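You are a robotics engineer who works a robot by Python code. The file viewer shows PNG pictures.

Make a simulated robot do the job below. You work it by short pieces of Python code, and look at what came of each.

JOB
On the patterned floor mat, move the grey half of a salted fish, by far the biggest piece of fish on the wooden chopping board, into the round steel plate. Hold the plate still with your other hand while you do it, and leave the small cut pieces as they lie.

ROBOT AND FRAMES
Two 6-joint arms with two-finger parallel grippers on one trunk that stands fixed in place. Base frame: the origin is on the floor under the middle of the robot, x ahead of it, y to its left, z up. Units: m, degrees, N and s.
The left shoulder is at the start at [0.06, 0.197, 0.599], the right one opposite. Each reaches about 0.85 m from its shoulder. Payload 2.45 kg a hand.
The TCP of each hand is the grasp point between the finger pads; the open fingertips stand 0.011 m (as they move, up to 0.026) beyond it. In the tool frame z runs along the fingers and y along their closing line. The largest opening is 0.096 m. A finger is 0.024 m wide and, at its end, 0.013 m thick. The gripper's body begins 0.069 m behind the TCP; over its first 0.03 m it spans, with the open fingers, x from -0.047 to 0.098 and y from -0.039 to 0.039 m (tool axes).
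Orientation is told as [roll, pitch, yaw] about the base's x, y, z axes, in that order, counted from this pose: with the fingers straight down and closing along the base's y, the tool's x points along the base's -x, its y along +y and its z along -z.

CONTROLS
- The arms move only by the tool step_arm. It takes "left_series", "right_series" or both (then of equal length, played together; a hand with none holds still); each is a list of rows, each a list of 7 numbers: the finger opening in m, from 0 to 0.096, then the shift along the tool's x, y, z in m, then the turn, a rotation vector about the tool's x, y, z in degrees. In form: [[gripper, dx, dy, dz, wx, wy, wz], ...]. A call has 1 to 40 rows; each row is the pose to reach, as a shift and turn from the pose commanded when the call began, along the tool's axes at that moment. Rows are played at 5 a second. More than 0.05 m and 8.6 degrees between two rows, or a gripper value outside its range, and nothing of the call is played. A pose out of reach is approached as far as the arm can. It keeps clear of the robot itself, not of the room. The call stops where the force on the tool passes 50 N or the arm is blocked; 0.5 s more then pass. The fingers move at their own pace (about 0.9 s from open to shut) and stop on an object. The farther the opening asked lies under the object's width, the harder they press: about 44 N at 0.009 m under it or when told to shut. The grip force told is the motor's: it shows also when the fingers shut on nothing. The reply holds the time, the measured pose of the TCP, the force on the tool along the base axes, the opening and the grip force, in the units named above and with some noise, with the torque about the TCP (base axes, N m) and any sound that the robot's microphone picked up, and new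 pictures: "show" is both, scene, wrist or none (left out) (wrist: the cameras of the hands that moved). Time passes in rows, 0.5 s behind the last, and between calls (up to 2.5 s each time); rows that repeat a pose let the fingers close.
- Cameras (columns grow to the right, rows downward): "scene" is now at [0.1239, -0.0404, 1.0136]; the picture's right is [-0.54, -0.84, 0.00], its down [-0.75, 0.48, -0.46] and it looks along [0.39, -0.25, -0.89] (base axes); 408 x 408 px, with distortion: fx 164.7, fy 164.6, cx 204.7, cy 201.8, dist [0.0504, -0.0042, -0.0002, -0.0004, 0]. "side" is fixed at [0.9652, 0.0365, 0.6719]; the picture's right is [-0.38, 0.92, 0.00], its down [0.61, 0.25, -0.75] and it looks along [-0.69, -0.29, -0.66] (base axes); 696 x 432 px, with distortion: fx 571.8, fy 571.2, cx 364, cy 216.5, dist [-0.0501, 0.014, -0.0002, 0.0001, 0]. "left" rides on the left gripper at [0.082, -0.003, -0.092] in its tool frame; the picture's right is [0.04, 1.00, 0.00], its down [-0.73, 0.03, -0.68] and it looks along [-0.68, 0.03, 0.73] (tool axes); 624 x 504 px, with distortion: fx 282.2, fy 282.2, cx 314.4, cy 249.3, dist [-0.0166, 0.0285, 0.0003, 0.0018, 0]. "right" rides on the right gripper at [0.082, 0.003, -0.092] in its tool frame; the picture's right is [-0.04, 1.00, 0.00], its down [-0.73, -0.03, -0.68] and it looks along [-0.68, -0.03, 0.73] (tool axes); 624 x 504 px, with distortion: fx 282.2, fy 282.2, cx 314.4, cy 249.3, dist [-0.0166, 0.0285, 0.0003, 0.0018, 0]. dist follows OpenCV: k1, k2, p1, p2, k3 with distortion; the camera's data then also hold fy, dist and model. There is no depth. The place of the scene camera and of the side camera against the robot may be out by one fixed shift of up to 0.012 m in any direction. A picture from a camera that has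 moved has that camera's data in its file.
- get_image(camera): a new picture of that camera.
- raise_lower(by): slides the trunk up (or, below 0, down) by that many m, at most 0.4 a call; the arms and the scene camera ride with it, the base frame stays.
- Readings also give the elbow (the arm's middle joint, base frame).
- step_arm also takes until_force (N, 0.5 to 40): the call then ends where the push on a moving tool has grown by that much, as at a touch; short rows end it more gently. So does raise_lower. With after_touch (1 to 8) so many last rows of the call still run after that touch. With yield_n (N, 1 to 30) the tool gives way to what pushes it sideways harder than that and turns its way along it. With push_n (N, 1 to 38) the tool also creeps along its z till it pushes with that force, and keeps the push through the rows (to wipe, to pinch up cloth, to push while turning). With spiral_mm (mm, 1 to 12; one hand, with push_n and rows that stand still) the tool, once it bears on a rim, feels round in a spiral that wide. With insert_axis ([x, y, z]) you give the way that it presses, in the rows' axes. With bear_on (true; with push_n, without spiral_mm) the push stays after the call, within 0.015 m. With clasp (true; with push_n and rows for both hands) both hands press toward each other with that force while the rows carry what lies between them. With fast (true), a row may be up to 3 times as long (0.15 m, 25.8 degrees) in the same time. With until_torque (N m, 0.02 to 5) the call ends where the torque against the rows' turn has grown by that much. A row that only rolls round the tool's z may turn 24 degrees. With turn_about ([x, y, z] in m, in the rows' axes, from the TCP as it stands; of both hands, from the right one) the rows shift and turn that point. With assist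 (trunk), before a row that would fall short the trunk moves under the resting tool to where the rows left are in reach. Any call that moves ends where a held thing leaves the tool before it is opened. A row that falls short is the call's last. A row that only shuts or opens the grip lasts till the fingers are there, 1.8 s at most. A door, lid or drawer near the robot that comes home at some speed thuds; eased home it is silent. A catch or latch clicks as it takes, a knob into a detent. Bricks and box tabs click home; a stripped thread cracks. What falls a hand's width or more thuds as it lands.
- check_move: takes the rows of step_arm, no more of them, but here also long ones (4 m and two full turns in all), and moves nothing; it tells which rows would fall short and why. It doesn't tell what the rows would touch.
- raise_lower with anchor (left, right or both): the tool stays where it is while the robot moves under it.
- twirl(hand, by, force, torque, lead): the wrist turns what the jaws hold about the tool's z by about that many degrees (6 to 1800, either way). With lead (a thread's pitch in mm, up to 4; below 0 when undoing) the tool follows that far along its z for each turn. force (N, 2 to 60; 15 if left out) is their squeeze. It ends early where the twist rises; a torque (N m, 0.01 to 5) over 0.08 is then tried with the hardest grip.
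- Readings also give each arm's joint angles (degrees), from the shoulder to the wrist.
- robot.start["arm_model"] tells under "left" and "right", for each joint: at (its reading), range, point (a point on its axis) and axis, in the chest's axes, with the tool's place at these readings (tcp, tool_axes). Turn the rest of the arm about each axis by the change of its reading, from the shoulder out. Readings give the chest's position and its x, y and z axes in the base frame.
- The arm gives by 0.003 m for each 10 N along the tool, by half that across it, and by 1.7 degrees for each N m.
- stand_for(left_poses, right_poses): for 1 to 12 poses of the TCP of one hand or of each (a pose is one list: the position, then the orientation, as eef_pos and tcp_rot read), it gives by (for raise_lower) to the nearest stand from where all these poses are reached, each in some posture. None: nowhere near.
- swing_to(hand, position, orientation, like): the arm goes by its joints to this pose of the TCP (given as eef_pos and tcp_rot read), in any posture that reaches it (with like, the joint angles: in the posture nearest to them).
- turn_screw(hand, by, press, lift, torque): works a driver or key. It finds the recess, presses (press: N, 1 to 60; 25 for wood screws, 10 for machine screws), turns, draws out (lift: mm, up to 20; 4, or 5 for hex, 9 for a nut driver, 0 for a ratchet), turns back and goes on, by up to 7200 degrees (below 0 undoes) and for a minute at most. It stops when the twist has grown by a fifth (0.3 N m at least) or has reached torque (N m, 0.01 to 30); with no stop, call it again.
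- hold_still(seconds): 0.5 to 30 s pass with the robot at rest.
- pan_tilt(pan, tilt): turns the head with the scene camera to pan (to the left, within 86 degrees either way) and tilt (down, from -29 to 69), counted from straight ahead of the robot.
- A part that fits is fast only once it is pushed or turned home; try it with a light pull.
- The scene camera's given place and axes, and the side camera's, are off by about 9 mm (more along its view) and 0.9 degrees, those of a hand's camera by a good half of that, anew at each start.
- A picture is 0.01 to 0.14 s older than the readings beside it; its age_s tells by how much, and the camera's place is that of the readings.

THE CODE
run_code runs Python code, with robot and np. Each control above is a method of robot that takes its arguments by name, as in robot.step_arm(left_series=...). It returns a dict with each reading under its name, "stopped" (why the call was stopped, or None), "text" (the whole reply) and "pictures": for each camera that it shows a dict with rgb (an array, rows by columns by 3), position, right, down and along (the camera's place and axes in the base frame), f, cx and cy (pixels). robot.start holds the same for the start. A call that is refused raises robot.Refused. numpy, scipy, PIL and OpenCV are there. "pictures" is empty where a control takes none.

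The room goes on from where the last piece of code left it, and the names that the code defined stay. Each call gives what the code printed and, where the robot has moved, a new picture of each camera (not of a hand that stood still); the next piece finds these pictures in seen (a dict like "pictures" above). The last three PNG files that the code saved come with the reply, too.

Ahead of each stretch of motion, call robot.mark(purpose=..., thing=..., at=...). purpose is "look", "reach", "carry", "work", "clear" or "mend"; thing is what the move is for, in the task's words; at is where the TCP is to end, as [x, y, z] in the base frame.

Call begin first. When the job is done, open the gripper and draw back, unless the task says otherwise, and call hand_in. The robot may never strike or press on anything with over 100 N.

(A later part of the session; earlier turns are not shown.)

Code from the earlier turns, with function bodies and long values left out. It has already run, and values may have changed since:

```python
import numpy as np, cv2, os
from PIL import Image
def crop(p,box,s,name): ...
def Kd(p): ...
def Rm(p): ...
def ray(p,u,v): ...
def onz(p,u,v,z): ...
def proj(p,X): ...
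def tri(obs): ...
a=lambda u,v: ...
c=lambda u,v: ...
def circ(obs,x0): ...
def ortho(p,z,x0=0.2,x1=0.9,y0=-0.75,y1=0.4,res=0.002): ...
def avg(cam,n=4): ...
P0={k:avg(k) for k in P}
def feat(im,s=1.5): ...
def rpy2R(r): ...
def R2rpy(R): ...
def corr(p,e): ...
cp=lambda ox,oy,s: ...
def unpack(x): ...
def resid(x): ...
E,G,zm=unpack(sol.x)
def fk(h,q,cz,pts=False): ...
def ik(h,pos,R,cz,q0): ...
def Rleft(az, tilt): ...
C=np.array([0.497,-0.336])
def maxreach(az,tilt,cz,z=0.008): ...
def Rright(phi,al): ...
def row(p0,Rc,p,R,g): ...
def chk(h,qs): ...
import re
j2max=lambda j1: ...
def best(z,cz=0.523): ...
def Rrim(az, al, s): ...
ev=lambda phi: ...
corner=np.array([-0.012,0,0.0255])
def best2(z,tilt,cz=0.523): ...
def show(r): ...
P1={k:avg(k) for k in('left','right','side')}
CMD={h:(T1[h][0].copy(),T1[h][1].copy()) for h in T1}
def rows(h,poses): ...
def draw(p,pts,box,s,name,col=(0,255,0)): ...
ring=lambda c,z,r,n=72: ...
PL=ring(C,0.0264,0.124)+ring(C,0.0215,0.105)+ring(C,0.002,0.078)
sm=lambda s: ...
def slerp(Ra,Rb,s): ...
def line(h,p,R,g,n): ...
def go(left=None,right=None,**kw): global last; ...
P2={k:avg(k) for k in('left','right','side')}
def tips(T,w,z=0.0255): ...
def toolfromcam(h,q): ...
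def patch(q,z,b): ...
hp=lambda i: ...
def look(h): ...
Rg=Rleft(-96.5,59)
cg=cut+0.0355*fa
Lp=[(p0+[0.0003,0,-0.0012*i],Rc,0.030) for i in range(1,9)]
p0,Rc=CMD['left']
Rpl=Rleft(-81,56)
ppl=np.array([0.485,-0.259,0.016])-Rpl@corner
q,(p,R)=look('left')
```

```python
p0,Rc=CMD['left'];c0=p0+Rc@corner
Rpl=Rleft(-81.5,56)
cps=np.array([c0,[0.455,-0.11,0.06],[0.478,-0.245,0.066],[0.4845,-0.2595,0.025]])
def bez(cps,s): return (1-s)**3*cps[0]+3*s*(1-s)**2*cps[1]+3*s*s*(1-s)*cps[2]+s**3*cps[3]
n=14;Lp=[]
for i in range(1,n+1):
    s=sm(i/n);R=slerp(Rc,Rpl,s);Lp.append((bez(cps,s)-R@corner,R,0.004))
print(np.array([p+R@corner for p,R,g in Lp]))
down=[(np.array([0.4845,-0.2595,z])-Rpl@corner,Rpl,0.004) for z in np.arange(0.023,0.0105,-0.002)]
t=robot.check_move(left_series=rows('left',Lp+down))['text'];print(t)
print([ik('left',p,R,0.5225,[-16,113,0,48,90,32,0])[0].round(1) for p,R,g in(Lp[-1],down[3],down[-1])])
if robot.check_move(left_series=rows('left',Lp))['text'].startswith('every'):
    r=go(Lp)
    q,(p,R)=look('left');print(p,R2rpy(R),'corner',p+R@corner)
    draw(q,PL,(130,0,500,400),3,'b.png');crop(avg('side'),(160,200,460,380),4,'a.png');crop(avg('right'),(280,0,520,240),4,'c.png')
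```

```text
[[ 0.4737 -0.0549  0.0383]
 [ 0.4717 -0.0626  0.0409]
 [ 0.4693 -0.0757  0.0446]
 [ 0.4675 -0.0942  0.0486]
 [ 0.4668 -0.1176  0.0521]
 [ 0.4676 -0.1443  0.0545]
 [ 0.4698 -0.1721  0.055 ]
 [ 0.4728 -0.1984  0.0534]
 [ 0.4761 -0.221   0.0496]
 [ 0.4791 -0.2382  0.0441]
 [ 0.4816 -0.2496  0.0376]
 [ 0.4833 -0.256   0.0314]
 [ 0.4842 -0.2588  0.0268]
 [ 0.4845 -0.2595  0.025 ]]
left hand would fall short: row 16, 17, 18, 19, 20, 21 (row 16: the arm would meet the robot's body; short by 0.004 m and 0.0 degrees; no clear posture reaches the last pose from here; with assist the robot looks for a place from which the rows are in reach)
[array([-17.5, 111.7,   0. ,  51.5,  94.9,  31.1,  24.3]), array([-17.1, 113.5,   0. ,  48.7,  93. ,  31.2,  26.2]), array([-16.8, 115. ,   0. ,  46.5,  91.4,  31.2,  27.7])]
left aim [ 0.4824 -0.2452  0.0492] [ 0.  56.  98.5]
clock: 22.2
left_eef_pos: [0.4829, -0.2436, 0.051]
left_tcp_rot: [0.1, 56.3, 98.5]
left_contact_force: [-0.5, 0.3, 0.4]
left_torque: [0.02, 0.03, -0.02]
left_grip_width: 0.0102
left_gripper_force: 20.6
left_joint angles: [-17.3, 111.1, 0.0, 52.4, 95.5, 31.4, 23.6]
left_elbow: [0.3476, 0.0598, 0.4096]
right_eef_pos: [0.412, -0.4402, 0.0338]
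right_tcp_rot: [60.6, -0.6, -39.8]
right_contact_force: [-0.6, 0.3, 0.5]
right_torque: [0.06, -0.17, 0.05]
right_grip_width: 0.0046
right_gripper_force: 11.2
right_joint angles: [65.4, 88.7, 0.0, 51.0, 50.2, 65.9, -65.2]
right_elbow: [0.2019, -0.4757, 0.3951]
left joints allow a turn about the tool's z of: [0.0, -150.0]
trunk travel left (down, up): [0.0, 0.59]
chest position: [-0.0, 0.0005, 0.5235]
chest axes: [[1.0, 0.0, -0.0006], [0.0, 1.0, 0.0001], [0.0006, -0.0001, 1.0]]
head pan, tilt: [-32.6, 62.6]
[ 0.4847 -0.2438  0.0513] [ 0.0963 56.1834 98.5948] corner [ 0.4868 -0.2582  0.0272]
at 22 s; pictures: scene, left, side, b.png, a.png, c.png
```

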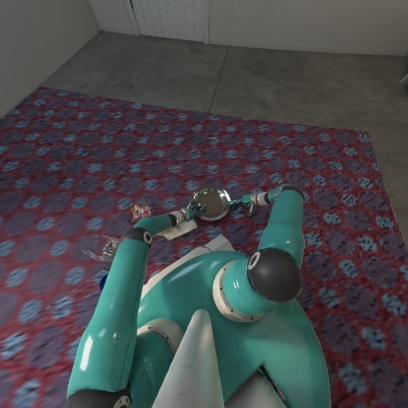

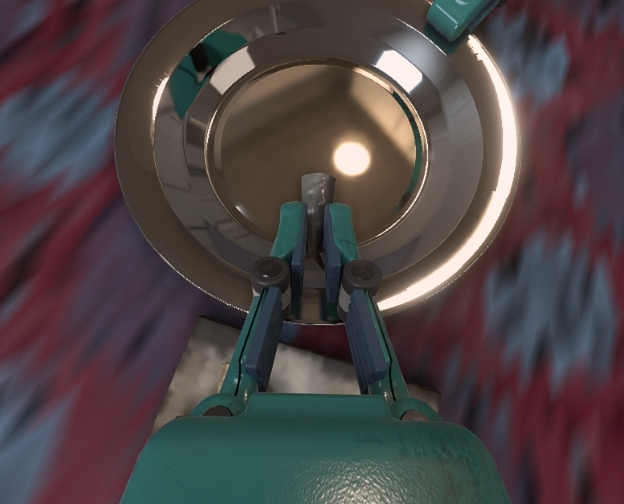

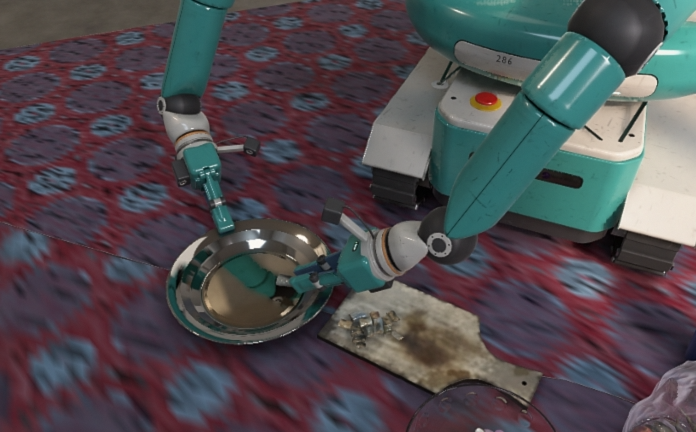

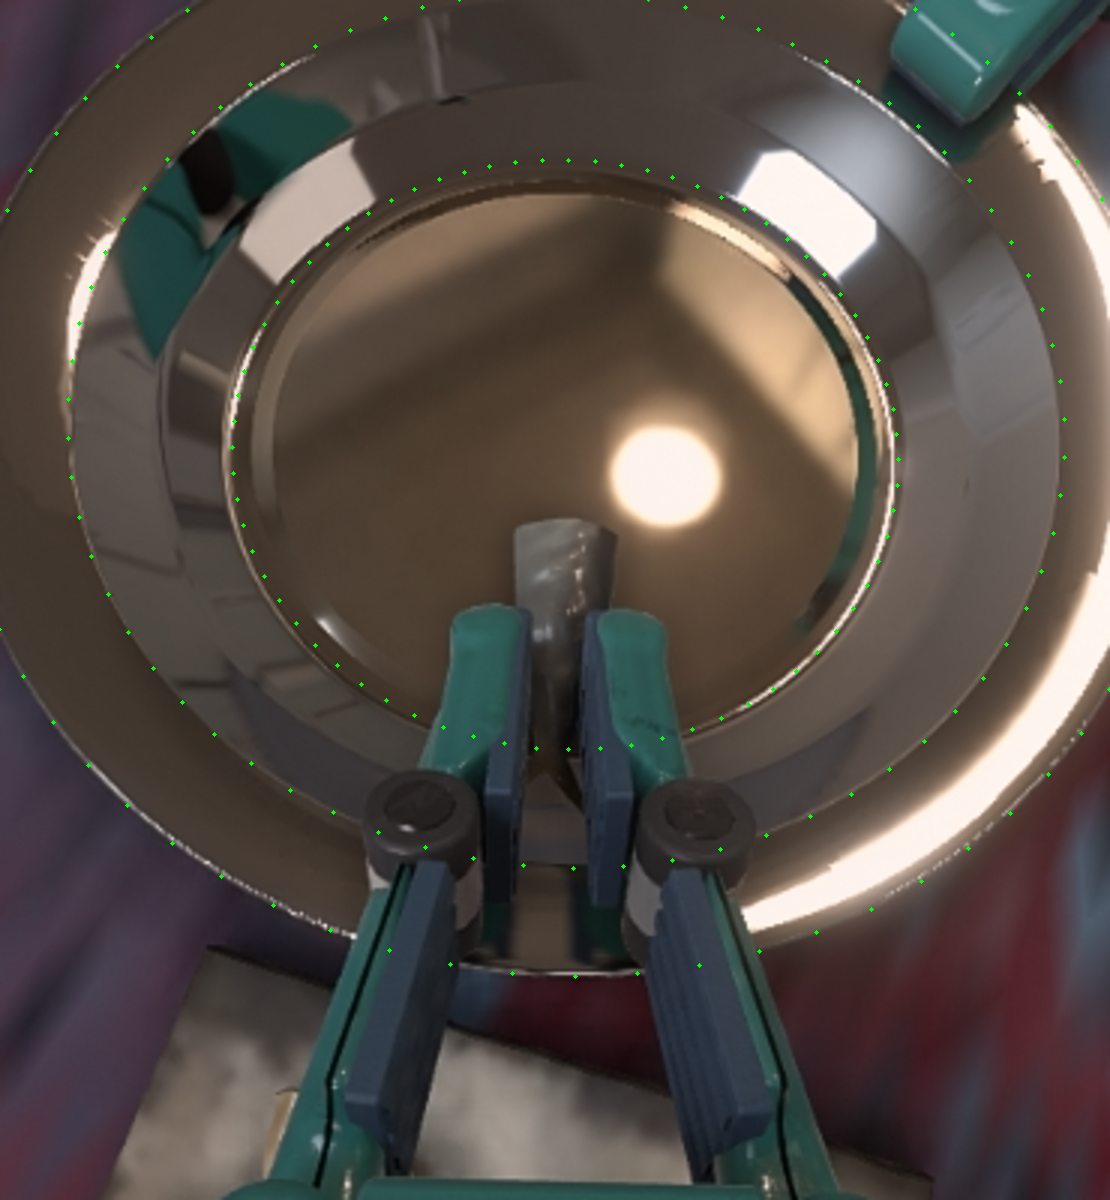

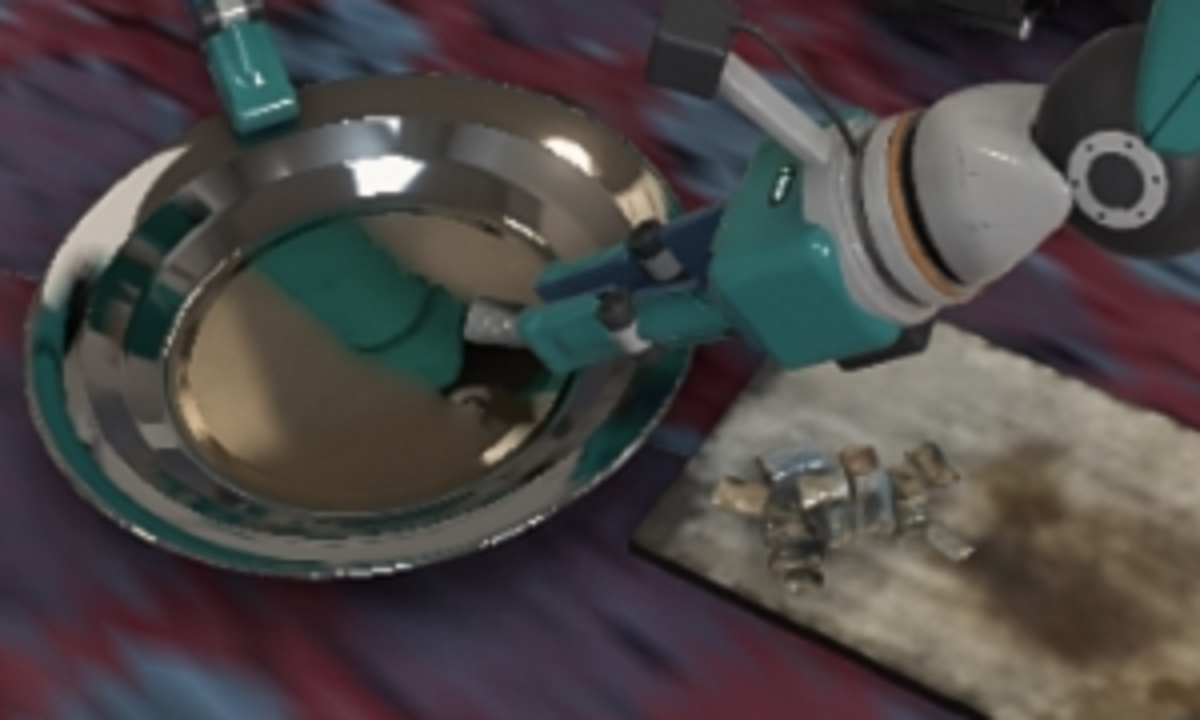

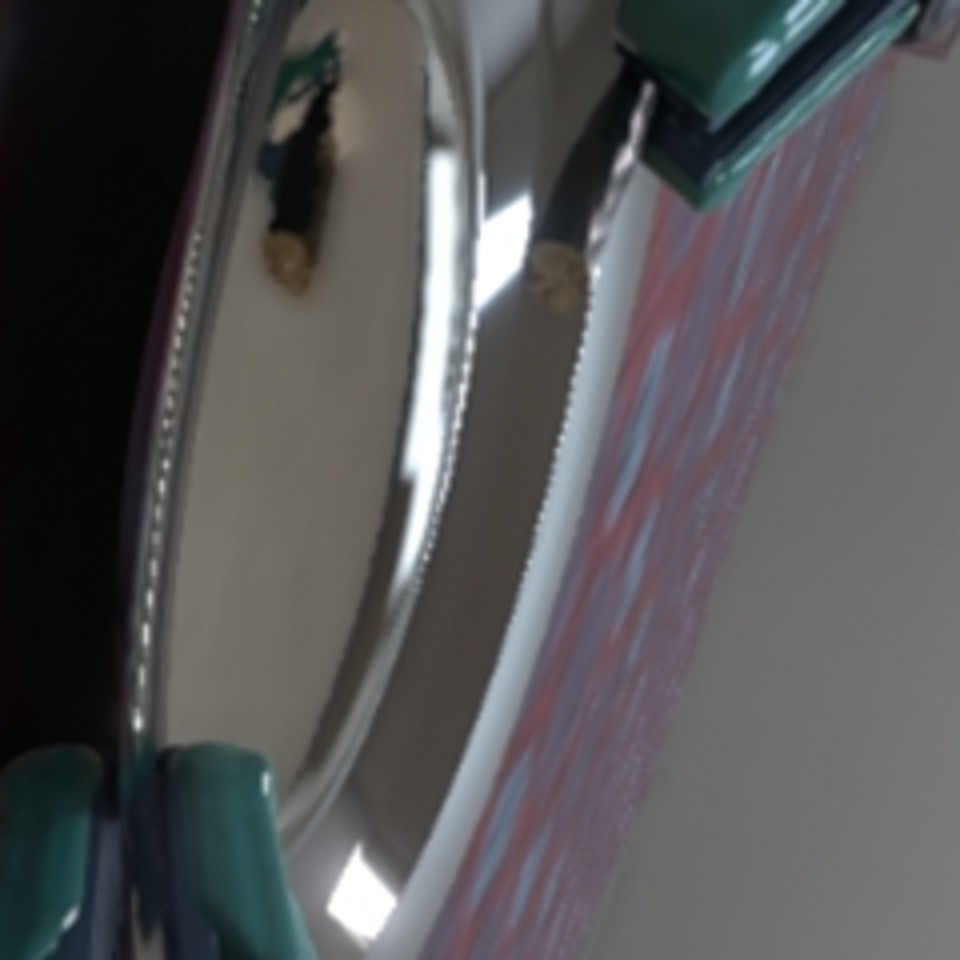

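```python
res_=[]
for t in(54,56,58,60):
    for az,x_ in((-84,0.488),(-81.5,0.4845),(-81.5,0.488),(-79,0.483)):
        R=Rleft(az,t);ys=np.arange(-0.244,-0.272,-0.001)
        ps=[(np.array([x_,y,0.0135])-R@corner,R,.004) for y in ys]
        tx=robot.check_move(left_series=rows('left',ps))['text']
        k=int(re.search(r'row (\d+)',tx).group(1));y=ys[max(k-2,0)]
        print(t,az,x_,k,round(y,4),'r',round(np.hypot(x_-C[0],y-C[1]),4),re.search(r'short by [\d.]+',tx).group(0),ik('left',ps[max(k-2,0)][0],R,0.5205,[-16,113,0,48,90,32,20])[0].round(1))
```

```text
54 -84 0.488 13 -0.255 r 0.0815 short by 0.003 [-16.8 113.8   0.   45.4  82.3  30.7  35.2]
54 -81.5 0.4845 13 -0.255 r 0.082 short by 0.003 [-17.4 112.5   0.   50.1  92.1  29.3  27. ]
54 -81.5 0.488 13 -0.255 r 0.0815 short by 0.003 [-17.3 112.9   0.   48.7  90.2  29.3  29. ]
54 -79 0.483 12 -0.254 r 0.0832 short by 0.004 [-17.9 111.5   0.   53.7 101.   28.7  19.8]
56 -84 0.488 18 -0.26 r 0.0765 short by 0.004 [-16.5 115.5   0.   43.   82.9  32.6  34.8]
56 -81.5 0.4845 18 -0.26 r 0.077 short by 0.004 [-17.1 113.9   0.   48.   92.6  31.2  26.7]
56 -81.5 0.488 17 -0.259 r 0.0775 short by 0.003 [-16.8 114.2   0.   46.9  90.9  31.2  28.4]
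56 -79 0.483 16 -0.258 r 0.0792 short by 0.004 [-17.4 112.8   0.   52.1 101.4  30.6  19.4]
58 -84 0.488 19 -0.261 r 0.0755 short by 0.003 [-15.7 116.7   0.   41.4  83.7  34.6  33.7]
58 -81.5 0.4845 20 -0.262 r 0.075 short by 0.004 [-16.4 115.2   0.   46.5  93.1  33.1  25.9]
58 -81.5 0.488 19 -0.261 r 0.0755 short by 0.003 [-16.2 115.5   0.   45.2  91.4  33.2  27.6]
58 -79 0.483 19 -0.261 r 0.0763 short by 0.004 [-16.9 114.1   0.   50.4 101.5  32.6  18.9]
60 -84 0.488 21 -0.263 r 0.0736 short by 0.004 [-15.1 118.    0.   39.6  84.5  36.4  33. ]
60 -81.5 0.4845 22 -0.264 r 0.0731 short by 0.004 [-15.8 116.5   0.   44.6  93.3  35.1  25.5]
60 -81.5 0.488 21 -0.263 r 0.0736 short by 0.003 [-15.5 116.9   0.   43.3  91.7  35.2  27.1]
60 -79 0.483 21 -0.263 r 0.0743 short by 0.004 [-16.3 115.3   0.   48.8 101.5  34.6  18.6]
at 22 s; pictures: scene, side
```

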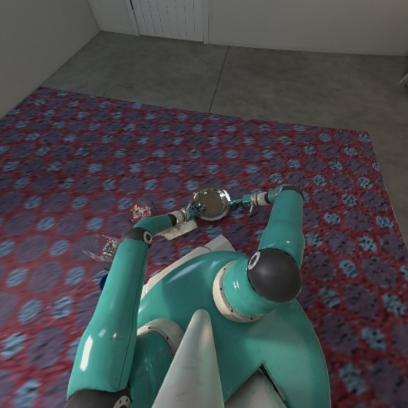

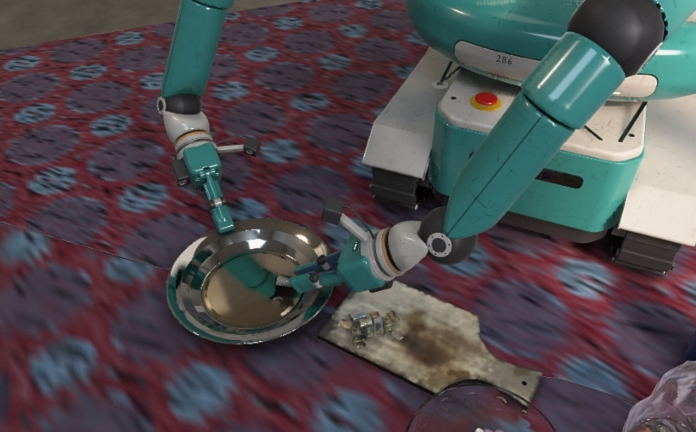

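```python
p0,Rc=CMD['left'];c0=p0+Rc@corner;Rf=Rleft(-82,59);cf=np.array([0.4845,-0.2595,0.012])
n=7;Lp=[]
for i in range(1,n+1):
    s=i/n;R=slerp(Rc,Rf,min(1,s*1.3));Lp.append((c0+(cf-c0)*s-R@corner,R,0.004))
t=robot.check_move(left_series=rows('left',Lp))['text'];print(t)
if t.startswith('every'):
    robot.mark(purpose='carry',thing='half salted fish',at=list(map(float,Lp[-1][0])))
    r=go(Lp,until_force=2.0)
    q,(p,R)=look('left');print(p,R2rpy(R),'corner',p+R@corner)
    crop(q,(220,130,410,340),5,'b.png');crop(avg('side'),(160,200,460,380),4,'a.png');crop(avg('right'),(320,0,480,140),6,'c.png')
```

```text
every row is in reach
left aim [ 0.4823 -0.244   0.0354] [ 0. 59. 98.]
clock: 24.0
left_eef_pos: [0.4859, -0.2435, 0.0373]
left_tcp_rot: [-0.5, 59.0, 97.5]
left_contact_force: [-0.1, -1.1, 1.2]
left_torque: [0.03, -0.01, 0.01]
left_grip_width: 0.0102
left_gripper_force: 20.7
left_joint angles: [-15.5, 115.7, 0.0, 45.3, 91.6, 34.5, 26.2]
left_elbow: [0.3356, 0.0645, 0.382]
right_eef_pos: [0.4119, -0.4402, 0.0338]
right_tcp_rot: [60.6, -0.6, -39.8]
right_contact_force: [-0.1, -1.0, 0.2]
right_torque: [0.06, -0.16, 0.0]
right_grip_width: 0.0046
right_gripper_force: 11.2
right_joint angles: [65.4, 88.8, 0.0, 51.0, 50.2, 65.9, -65.2]
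right_elbow: [0.2019, -0.4757, 0.3951]
left joints allow a turn about the tool's z of: [0.0, -140.0]
trunk travel left (down, up): [0.0, 0.59]
chest position: [-0.0, 0.0005, 0.5235]
chest axes: [[1.0, 0.0, -0.0005], [0.0, 1.0, 0.0], [0.0005, 0.0, 1.0]]
head pan, tilt: [-32.6, 62.6]
[ 0.4858 -0.2438  0.0368] [-0.3016 59.038  97.7227] corner [ 0.488  -0.2594  0.0134]
at 24 s; pictures: scene, left, side, b.png, a.png, c.png
```

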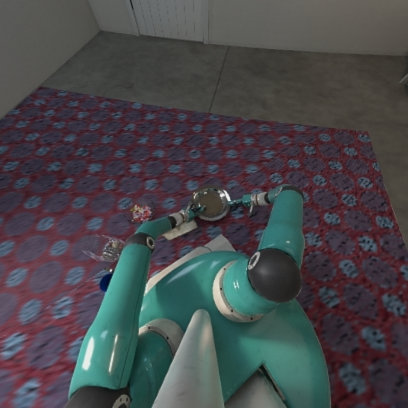

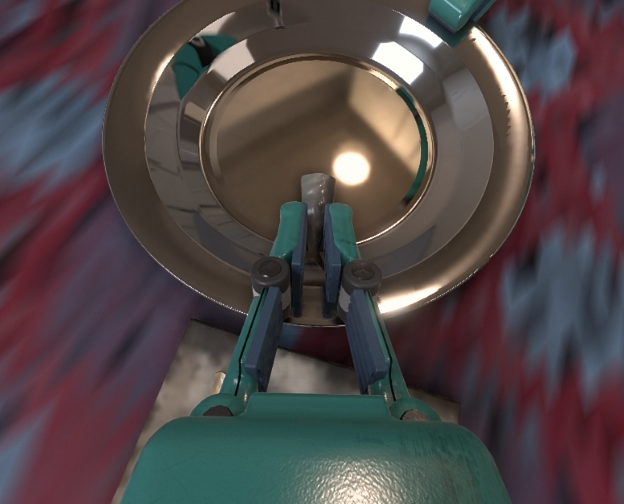

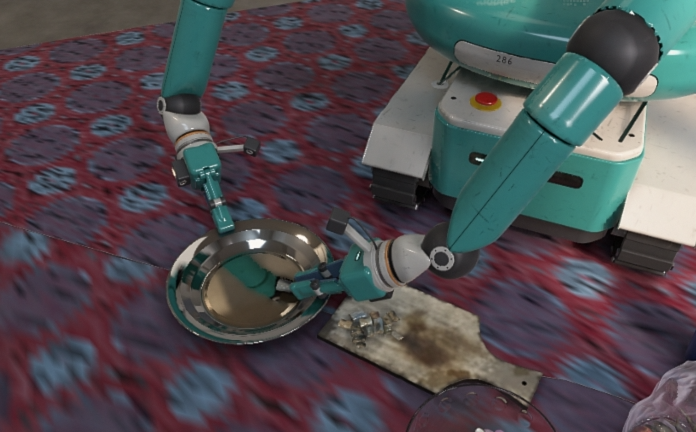

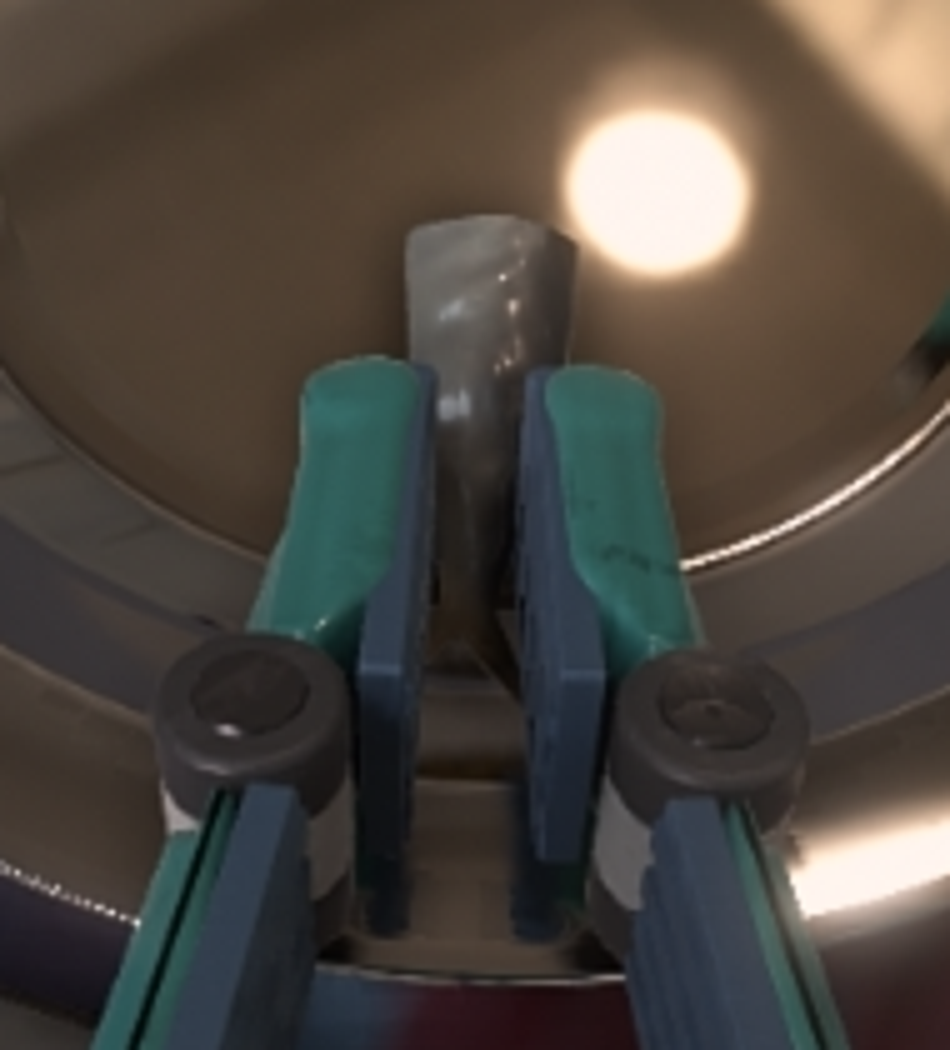

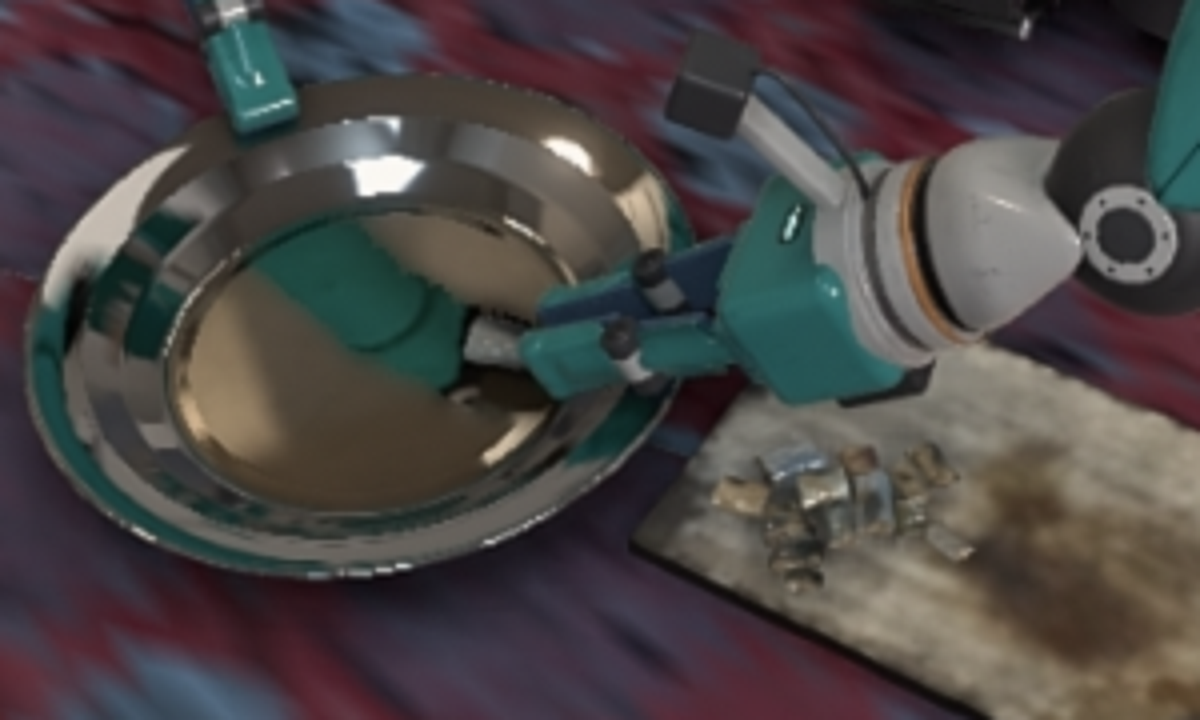

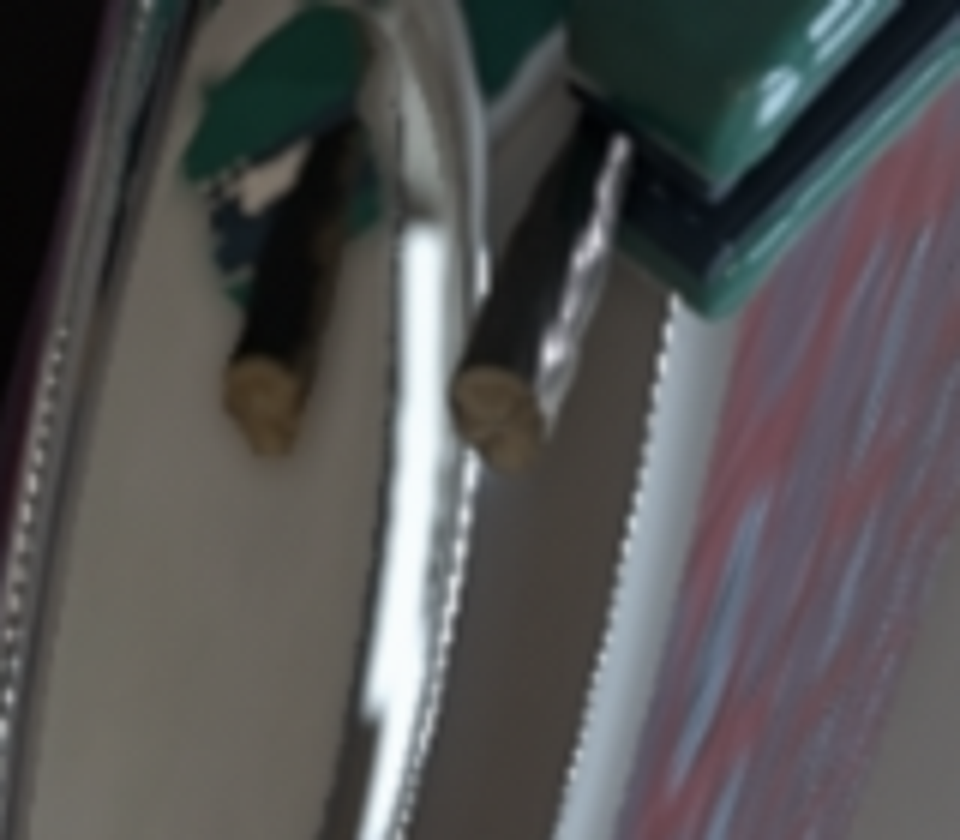

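```python
p0,Rc=CMD['left']
Lp=[(p0+np.array([-0.001,0,-0.0048])*i/4,Rc,0.004) for i in range(1,5)]
t=robot.check_move(left_series=rows('left',Lp))['text'];print(t)
if t.startswith('every'):
    r=go(Lp,until_force=2.0)
    robot.mark(purpose='clear',thing='half salted fish',at=list(map(float,CMD['left'][0])))
    r=go([(CMD['left'][0],CMD['left'][1],g) for g in(0.014,0.022,0.030)])
    q,(p,R)=look('left');print(p,R2rpy(R),'corner',p+R@corner)
    crop(q,(220,130,410,340),5,'b.png');crop(avg('right'),(320,0,480,140),6,'c.png')
```

```text
left hand would fall short: row 3, 4 (row 3: the arm would meet the robot's body; short by 0.004 m and 0.0 degrees; no clear posture reaches the last pose from here; with assist the robot looks for a place from which the rows are in reach)
at 24 s; pictures: scene, side
```

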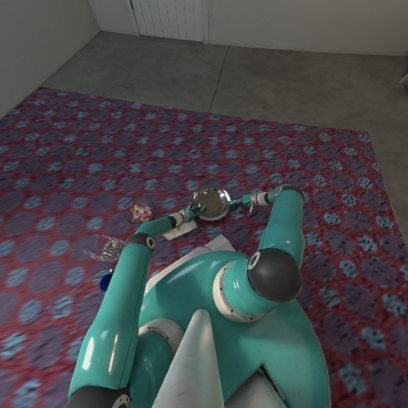

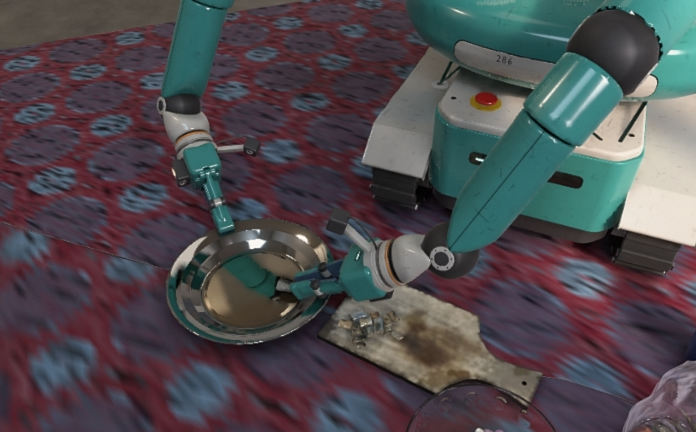

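```python
robot.mark(purpose='clear',thing='half salted fish',at=list(map(float,CMD['left'][0])))
r=go([(CMD['left'][0],CMD['left'][1],g) for g in(0.014,0.022,0.030)])
q,(p,R)=look('left');print(p,R2rpy(R),'corner',p+R@corner)
crop(q,(220,130,410,340),5,'b.png');crop(avg('right'),(320,0,480,140),6,'c.png')
```

```text
left aim [ 0.4823 -0.244   0.0354] [ 0. 59. 98.]
clock: 25.6
left_eef_pos: [0.4857, -0.2431, 0.0368]
left_tcp_rot: [-0.2, 59.0, 97.8]
left_contact_force: [0.6, -0.6, 0.4]
left_mean force: [0.15, -0.33, 0.59]
left_torque: [-0.02, 0.01, -0.01]
left_grip_width: 0.0296
left_gripper_force: 0.1
left_joint angles: [-15.4, 115.7, 0.0, 45.3, 91.5, 34.5, 26.3]
left_elbow: [0.3356, 0.0645, 0.382]
right_eef_pos: [0.412, -0.4402, 0.0338]
right_tcp_rot: [60.6, -0.6, -39.7]
right_contact_force: [-0.3, 0.6, -0.5]
right_mean force: [-0.29, -0.07, 0.13]
right_torque: [0.01, -0.18, 0.04]
right_grip_width: 0.0046
right_gripper_force: 11.2
right_joint angles: [65.4, 88.8, 0.0, 50.9, 50.1, 65.9, -65.2]
right_elbow: [0.2019, -0.4757, 0.3951]
left joints allow a turn about the tool's z of: [0.0, -140.0]
trunk travel left (down, up): [0.0, 0.59]
chest position: [-0.0, 0.0005, 0.5235]
chest axes: [[1.0, 0.0, -0.0006], [0.0, 1.0, 0.0001], [0.0006, -0.0001, 1.0]]
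head pan, tilt: [-32.6, 62.6]
[ 0.4847 -0.2431  0.0374] [-0.2186 58.9779 97.7648] corner [ 0.4869 -0.2586  0.014 ]
at 26 s; pictures: scene, left, side, b.png, c.png
```

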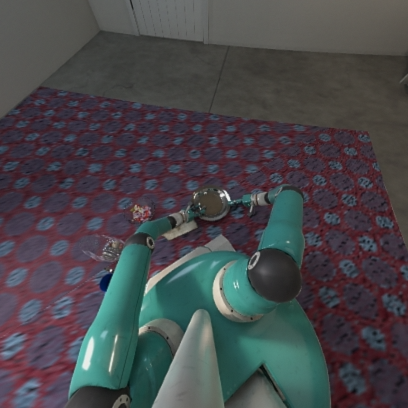

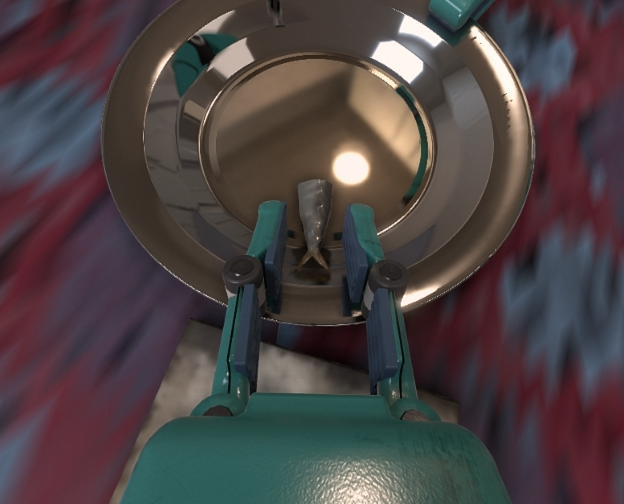

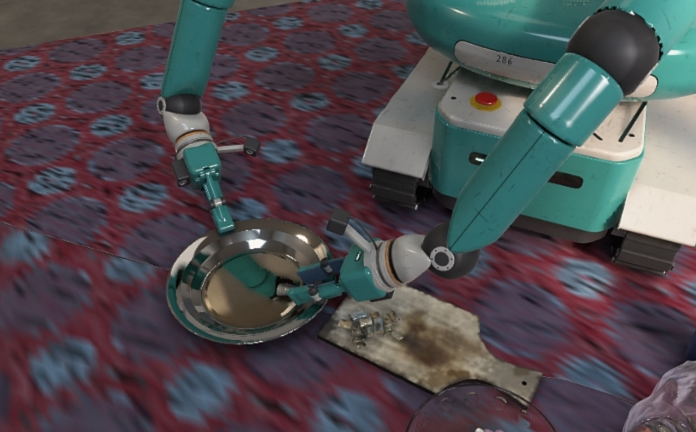

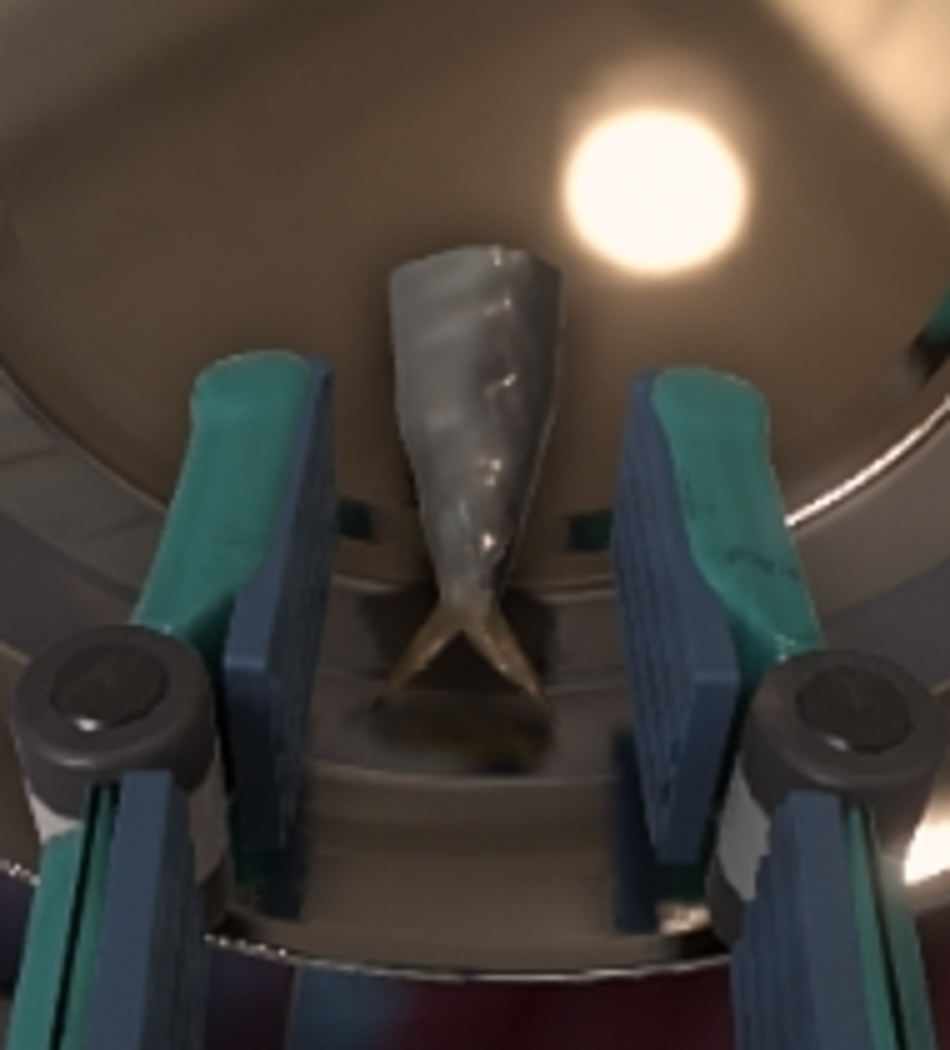

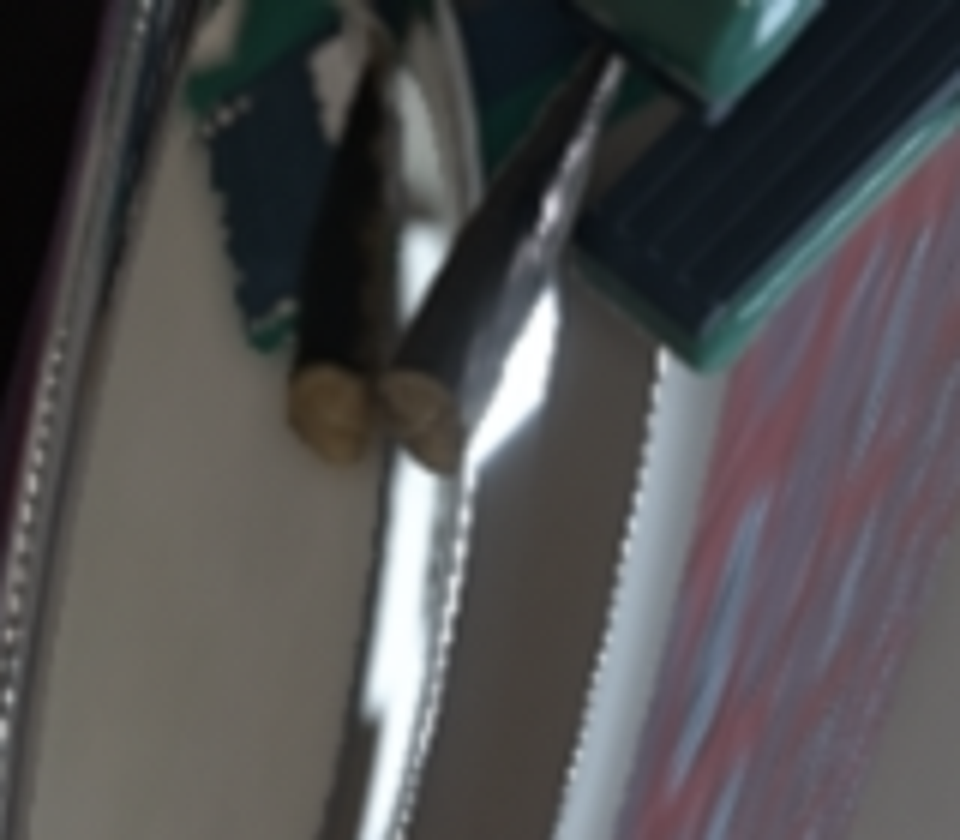

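```python
pl,Rl=CMD['left'];pr0,Rr0=CMD['right']
cl=np.array([pl,pl+[0,0.012,0.06],pl+[0,0.07,0.12],pl+[0,0.15,0.14]])
n=18;Lp=[];Rp_=[]
cr=np.array([pr0,pr0-0.05*Rr0[:,2],pr0-0.06*Rr0[:,2]+[0,0,0.03],pr0-0.065*Rr0[:,2]+[0,0,0.10]])
for i in range(1,n+1):
    s=sm(min(1,i/12));Lp.append((bez(cl,s),Rl,float(np.interp(i,[4,10],[0.03,0.096]))))
    s=sm(np.clip((i-7)/11,0,1));Rp_.append((bez(cr,s),Rr0,float(np.interp(i,[3,5,12,17],[0,0.015,0.015,0.096]))))
t=robot.check_move(left_series=rows('left',Lp),right_series=rows('right',Rp_))['text'];print(t)
print(np.array(rows('right',Rp_))[:,:4])
if t.startswith('every'):
    robot.mark(purpose='clear',thing='half salted fish and round steel plate',at=list(map(float,Lp[-1][0])))
    r=go(Lp,Rp_)
    sd=avg('side');draw(corr(sd,E['side']),PL,(150,200,560,432),3,'a.png')
    d=np.abs(sd['rgb'].astype(int)-P0['side']['rgb'].astype(int)).clip(0,85)*3;crop({'rgb':d.astype(np.uint8)},(150,200,696,432),2,'b.png')
```

```text
every row is in reach
[[ 0.      0.      0.      0.    ]
 [ 0.      0.      0.      0.    ]
 [ 0.      0.      0.      0.    ]
 [ 0.0075  0.      0.      0.    ]
 [ 0.015   0.      0.      0.    ]
 [ 0.015   0.      0.      0.    ]
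 [ 0.015   0.      0.      0.    ]
 [ 0.015   0.      0.     -0.0035]
 [ 0.015   0.      0.0006 -0.0125]
 [ 0.015   0.      0.0027 -0.0251]
 [ 0.015   0.      0.0073 -0.0394]
 [ 0.015  -0.      0.0152 -0.054 ]
 [ 0.0312  0.      0.0267 -0.0683]
 [ 0.0474 -0.      0.0411 -0.0819]
 [ 0.0636 -0.      0.0568 -0.0943]
 [ 0.0798  0.      0.0715 -0.1049]
 [ 0.096   0.      0.0824 -0.1122]
 [ 0.096  -0.      0.0866 -0.115 ]]
left aim [ 0.4823 -0.094   0.1754] [ 0. 59. 98.]
right aim [ 0.3758 -0.4835  0.1671] [ 60.   0. -40.]
clock: 29.6
left_eef_pos: [0.4842, -0.093, 0.1782]
left_tcp_rot: [-0.5, 59.3, 97.5]
left_contact_force: [0.1, 0.3, 0.2]
left_torque: [0.03, 0.0, 0.0]
left_grip_width: 0.0953
left_gripper_force: 0.1
left_joint angles: [-2.4, 79.2, 0.0, 95.6, 97.1, 38.4, 3.4]
left_elbow: [0.396, 0.1964, 0.5547]
right_eef_pos: [0.3755, -0.4839, 0.1685]
right_tcp_rot: [60.3, -0.4, -39.9]
right_contact_force: [-0.5, 0.1, 0.6]
right_torque: [-0.01, 0.01, 0.03]
right_grip_width: 0.0959
right_gripper_force: 0.1
right_joint angles: [68.8, 64.1, 0.0, 76.0, 48.2, 67.0, -66.8]
right_elbow: [0.1728, -0.5156, 0.5318]
left joints allow a turn about the tool's z of: [170.0, -170.0]
right joints allow a turn about the tool's z of: [240.0, -100.0]
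trunk travel left (down, up): [0.0, 0.59]
chest position: [-0.0, 0.0005, 0.5235]
chest axes: [[1.0, 0.0, -0.0006], [0.0, 1.0, 0.0], [0.0006, 0.0, 1.0]]
head pan, tilt: [-32.6, 62.6]
at 30 s; pictures: scene, right, left, side, a.png, b.png
```

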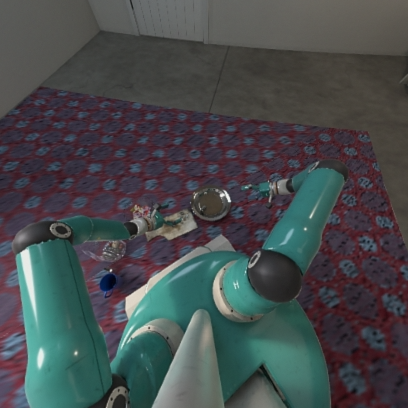

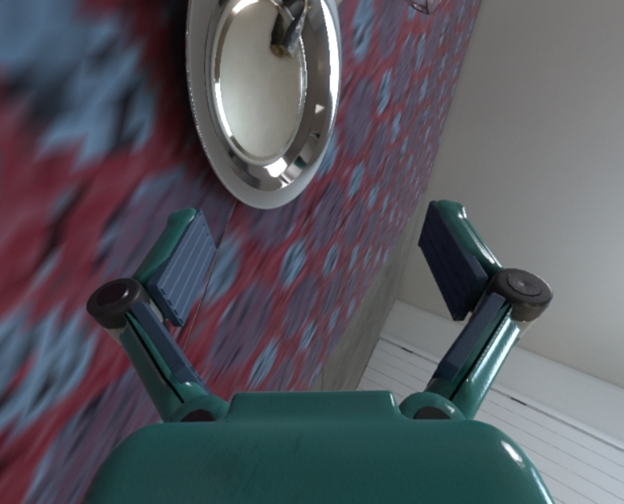

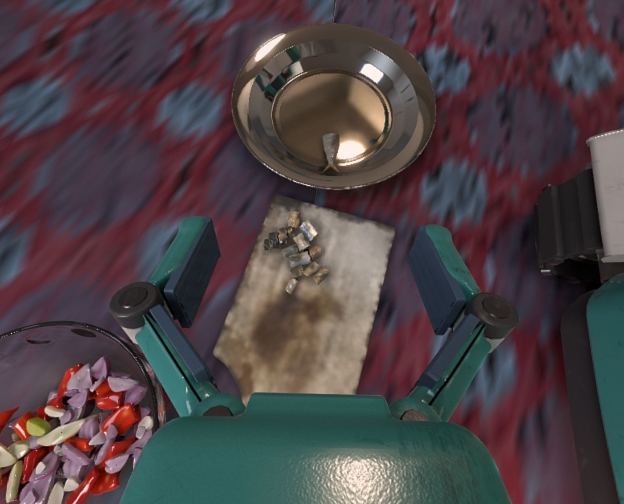

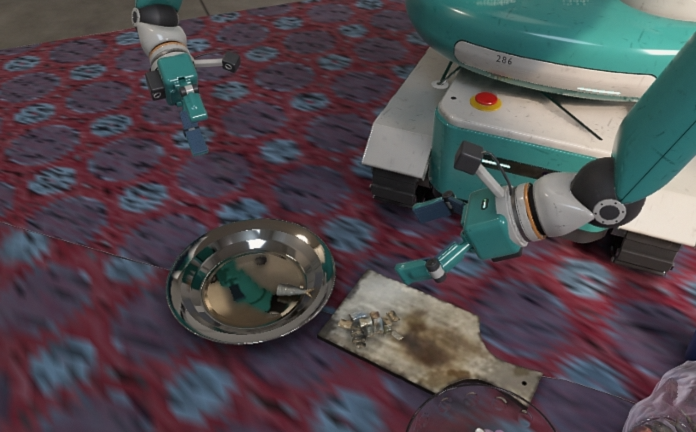

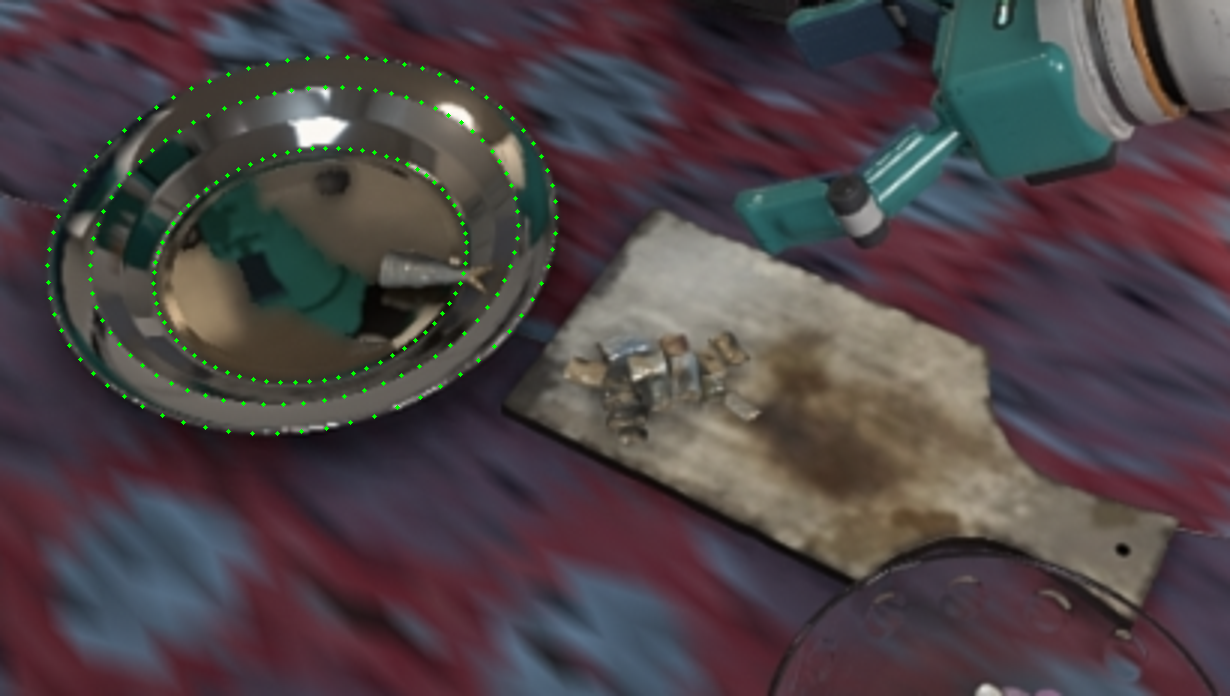

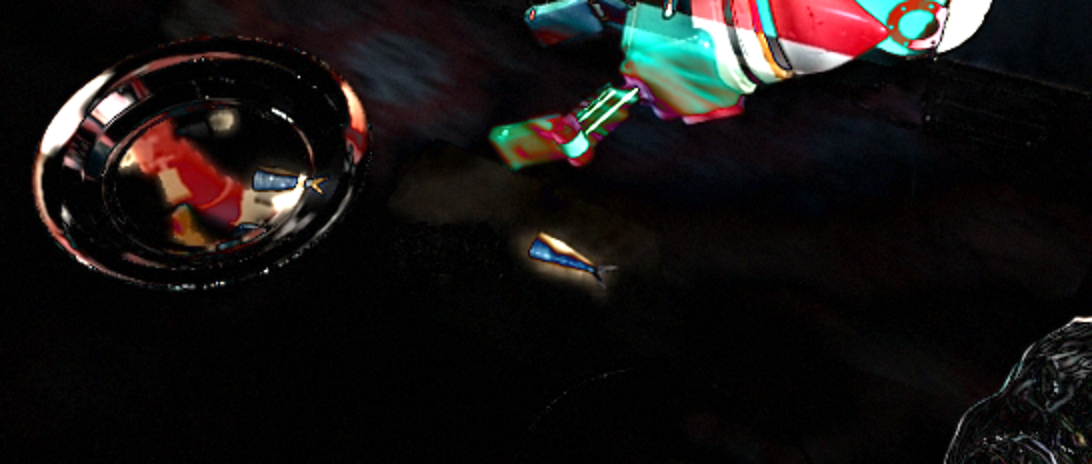

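```python
def g_(p): return cv2.cvtColor(p['rgb'],cv2.COLOR_RGB2GRAY).astype(np.float32)[372:432,640:696]
for n,p in(('after trunk',P1['side']),('at approach',P2['side']),('end',sd)):
    w=np.eye(2,3,dtype=np.float32);cc,w=cv2.findTransformECC(g_(P0['side']),g_(p),w,cv2.MOTION_TRANSLATION)
    print(n,round(cc,3),w[:,2],np.abs(g_(p)-g_(P0['side'])).mean())
im=np.hstack([p['rgb'][340:432,600:696] for p in(P0['side'],P2['side'],sd)]);Image.fromarray(im).resize((1440,460),Image.BICUBIC).save('a.png')
```

```text
after trunk 0.997 [ 0.0053 -0.0243] 0.84940475
at approach 0.995 [ 0.0144 -0.0388] 1.1383928
end 0.953 [-0.6889  0.3706] 7.2300596
at 30 s; pictures: a.png
```

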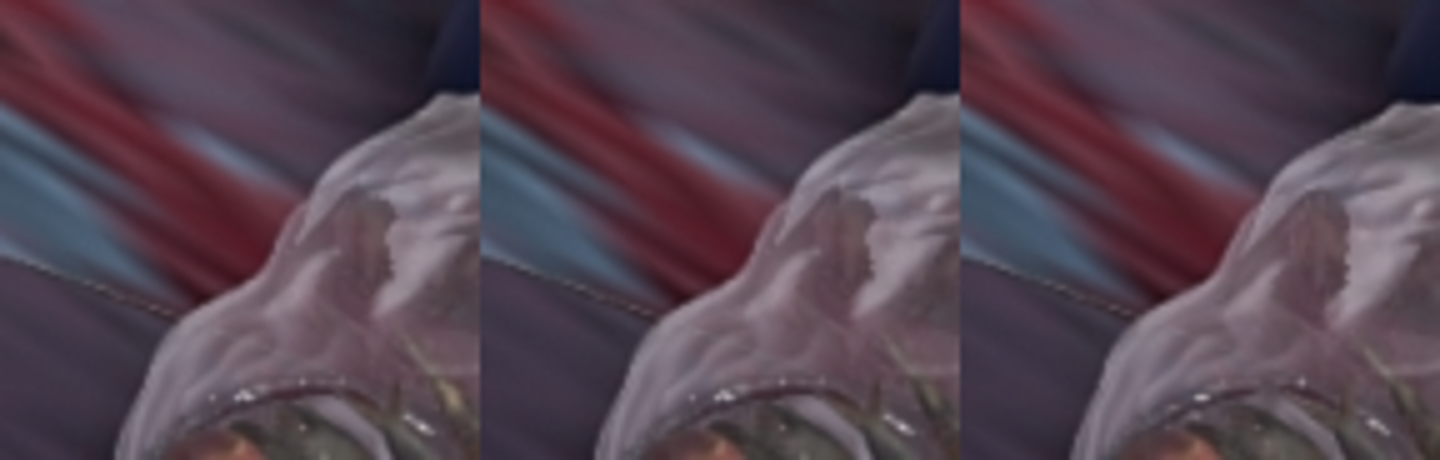

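Request:
hand_in()

```text
Handed in.
```

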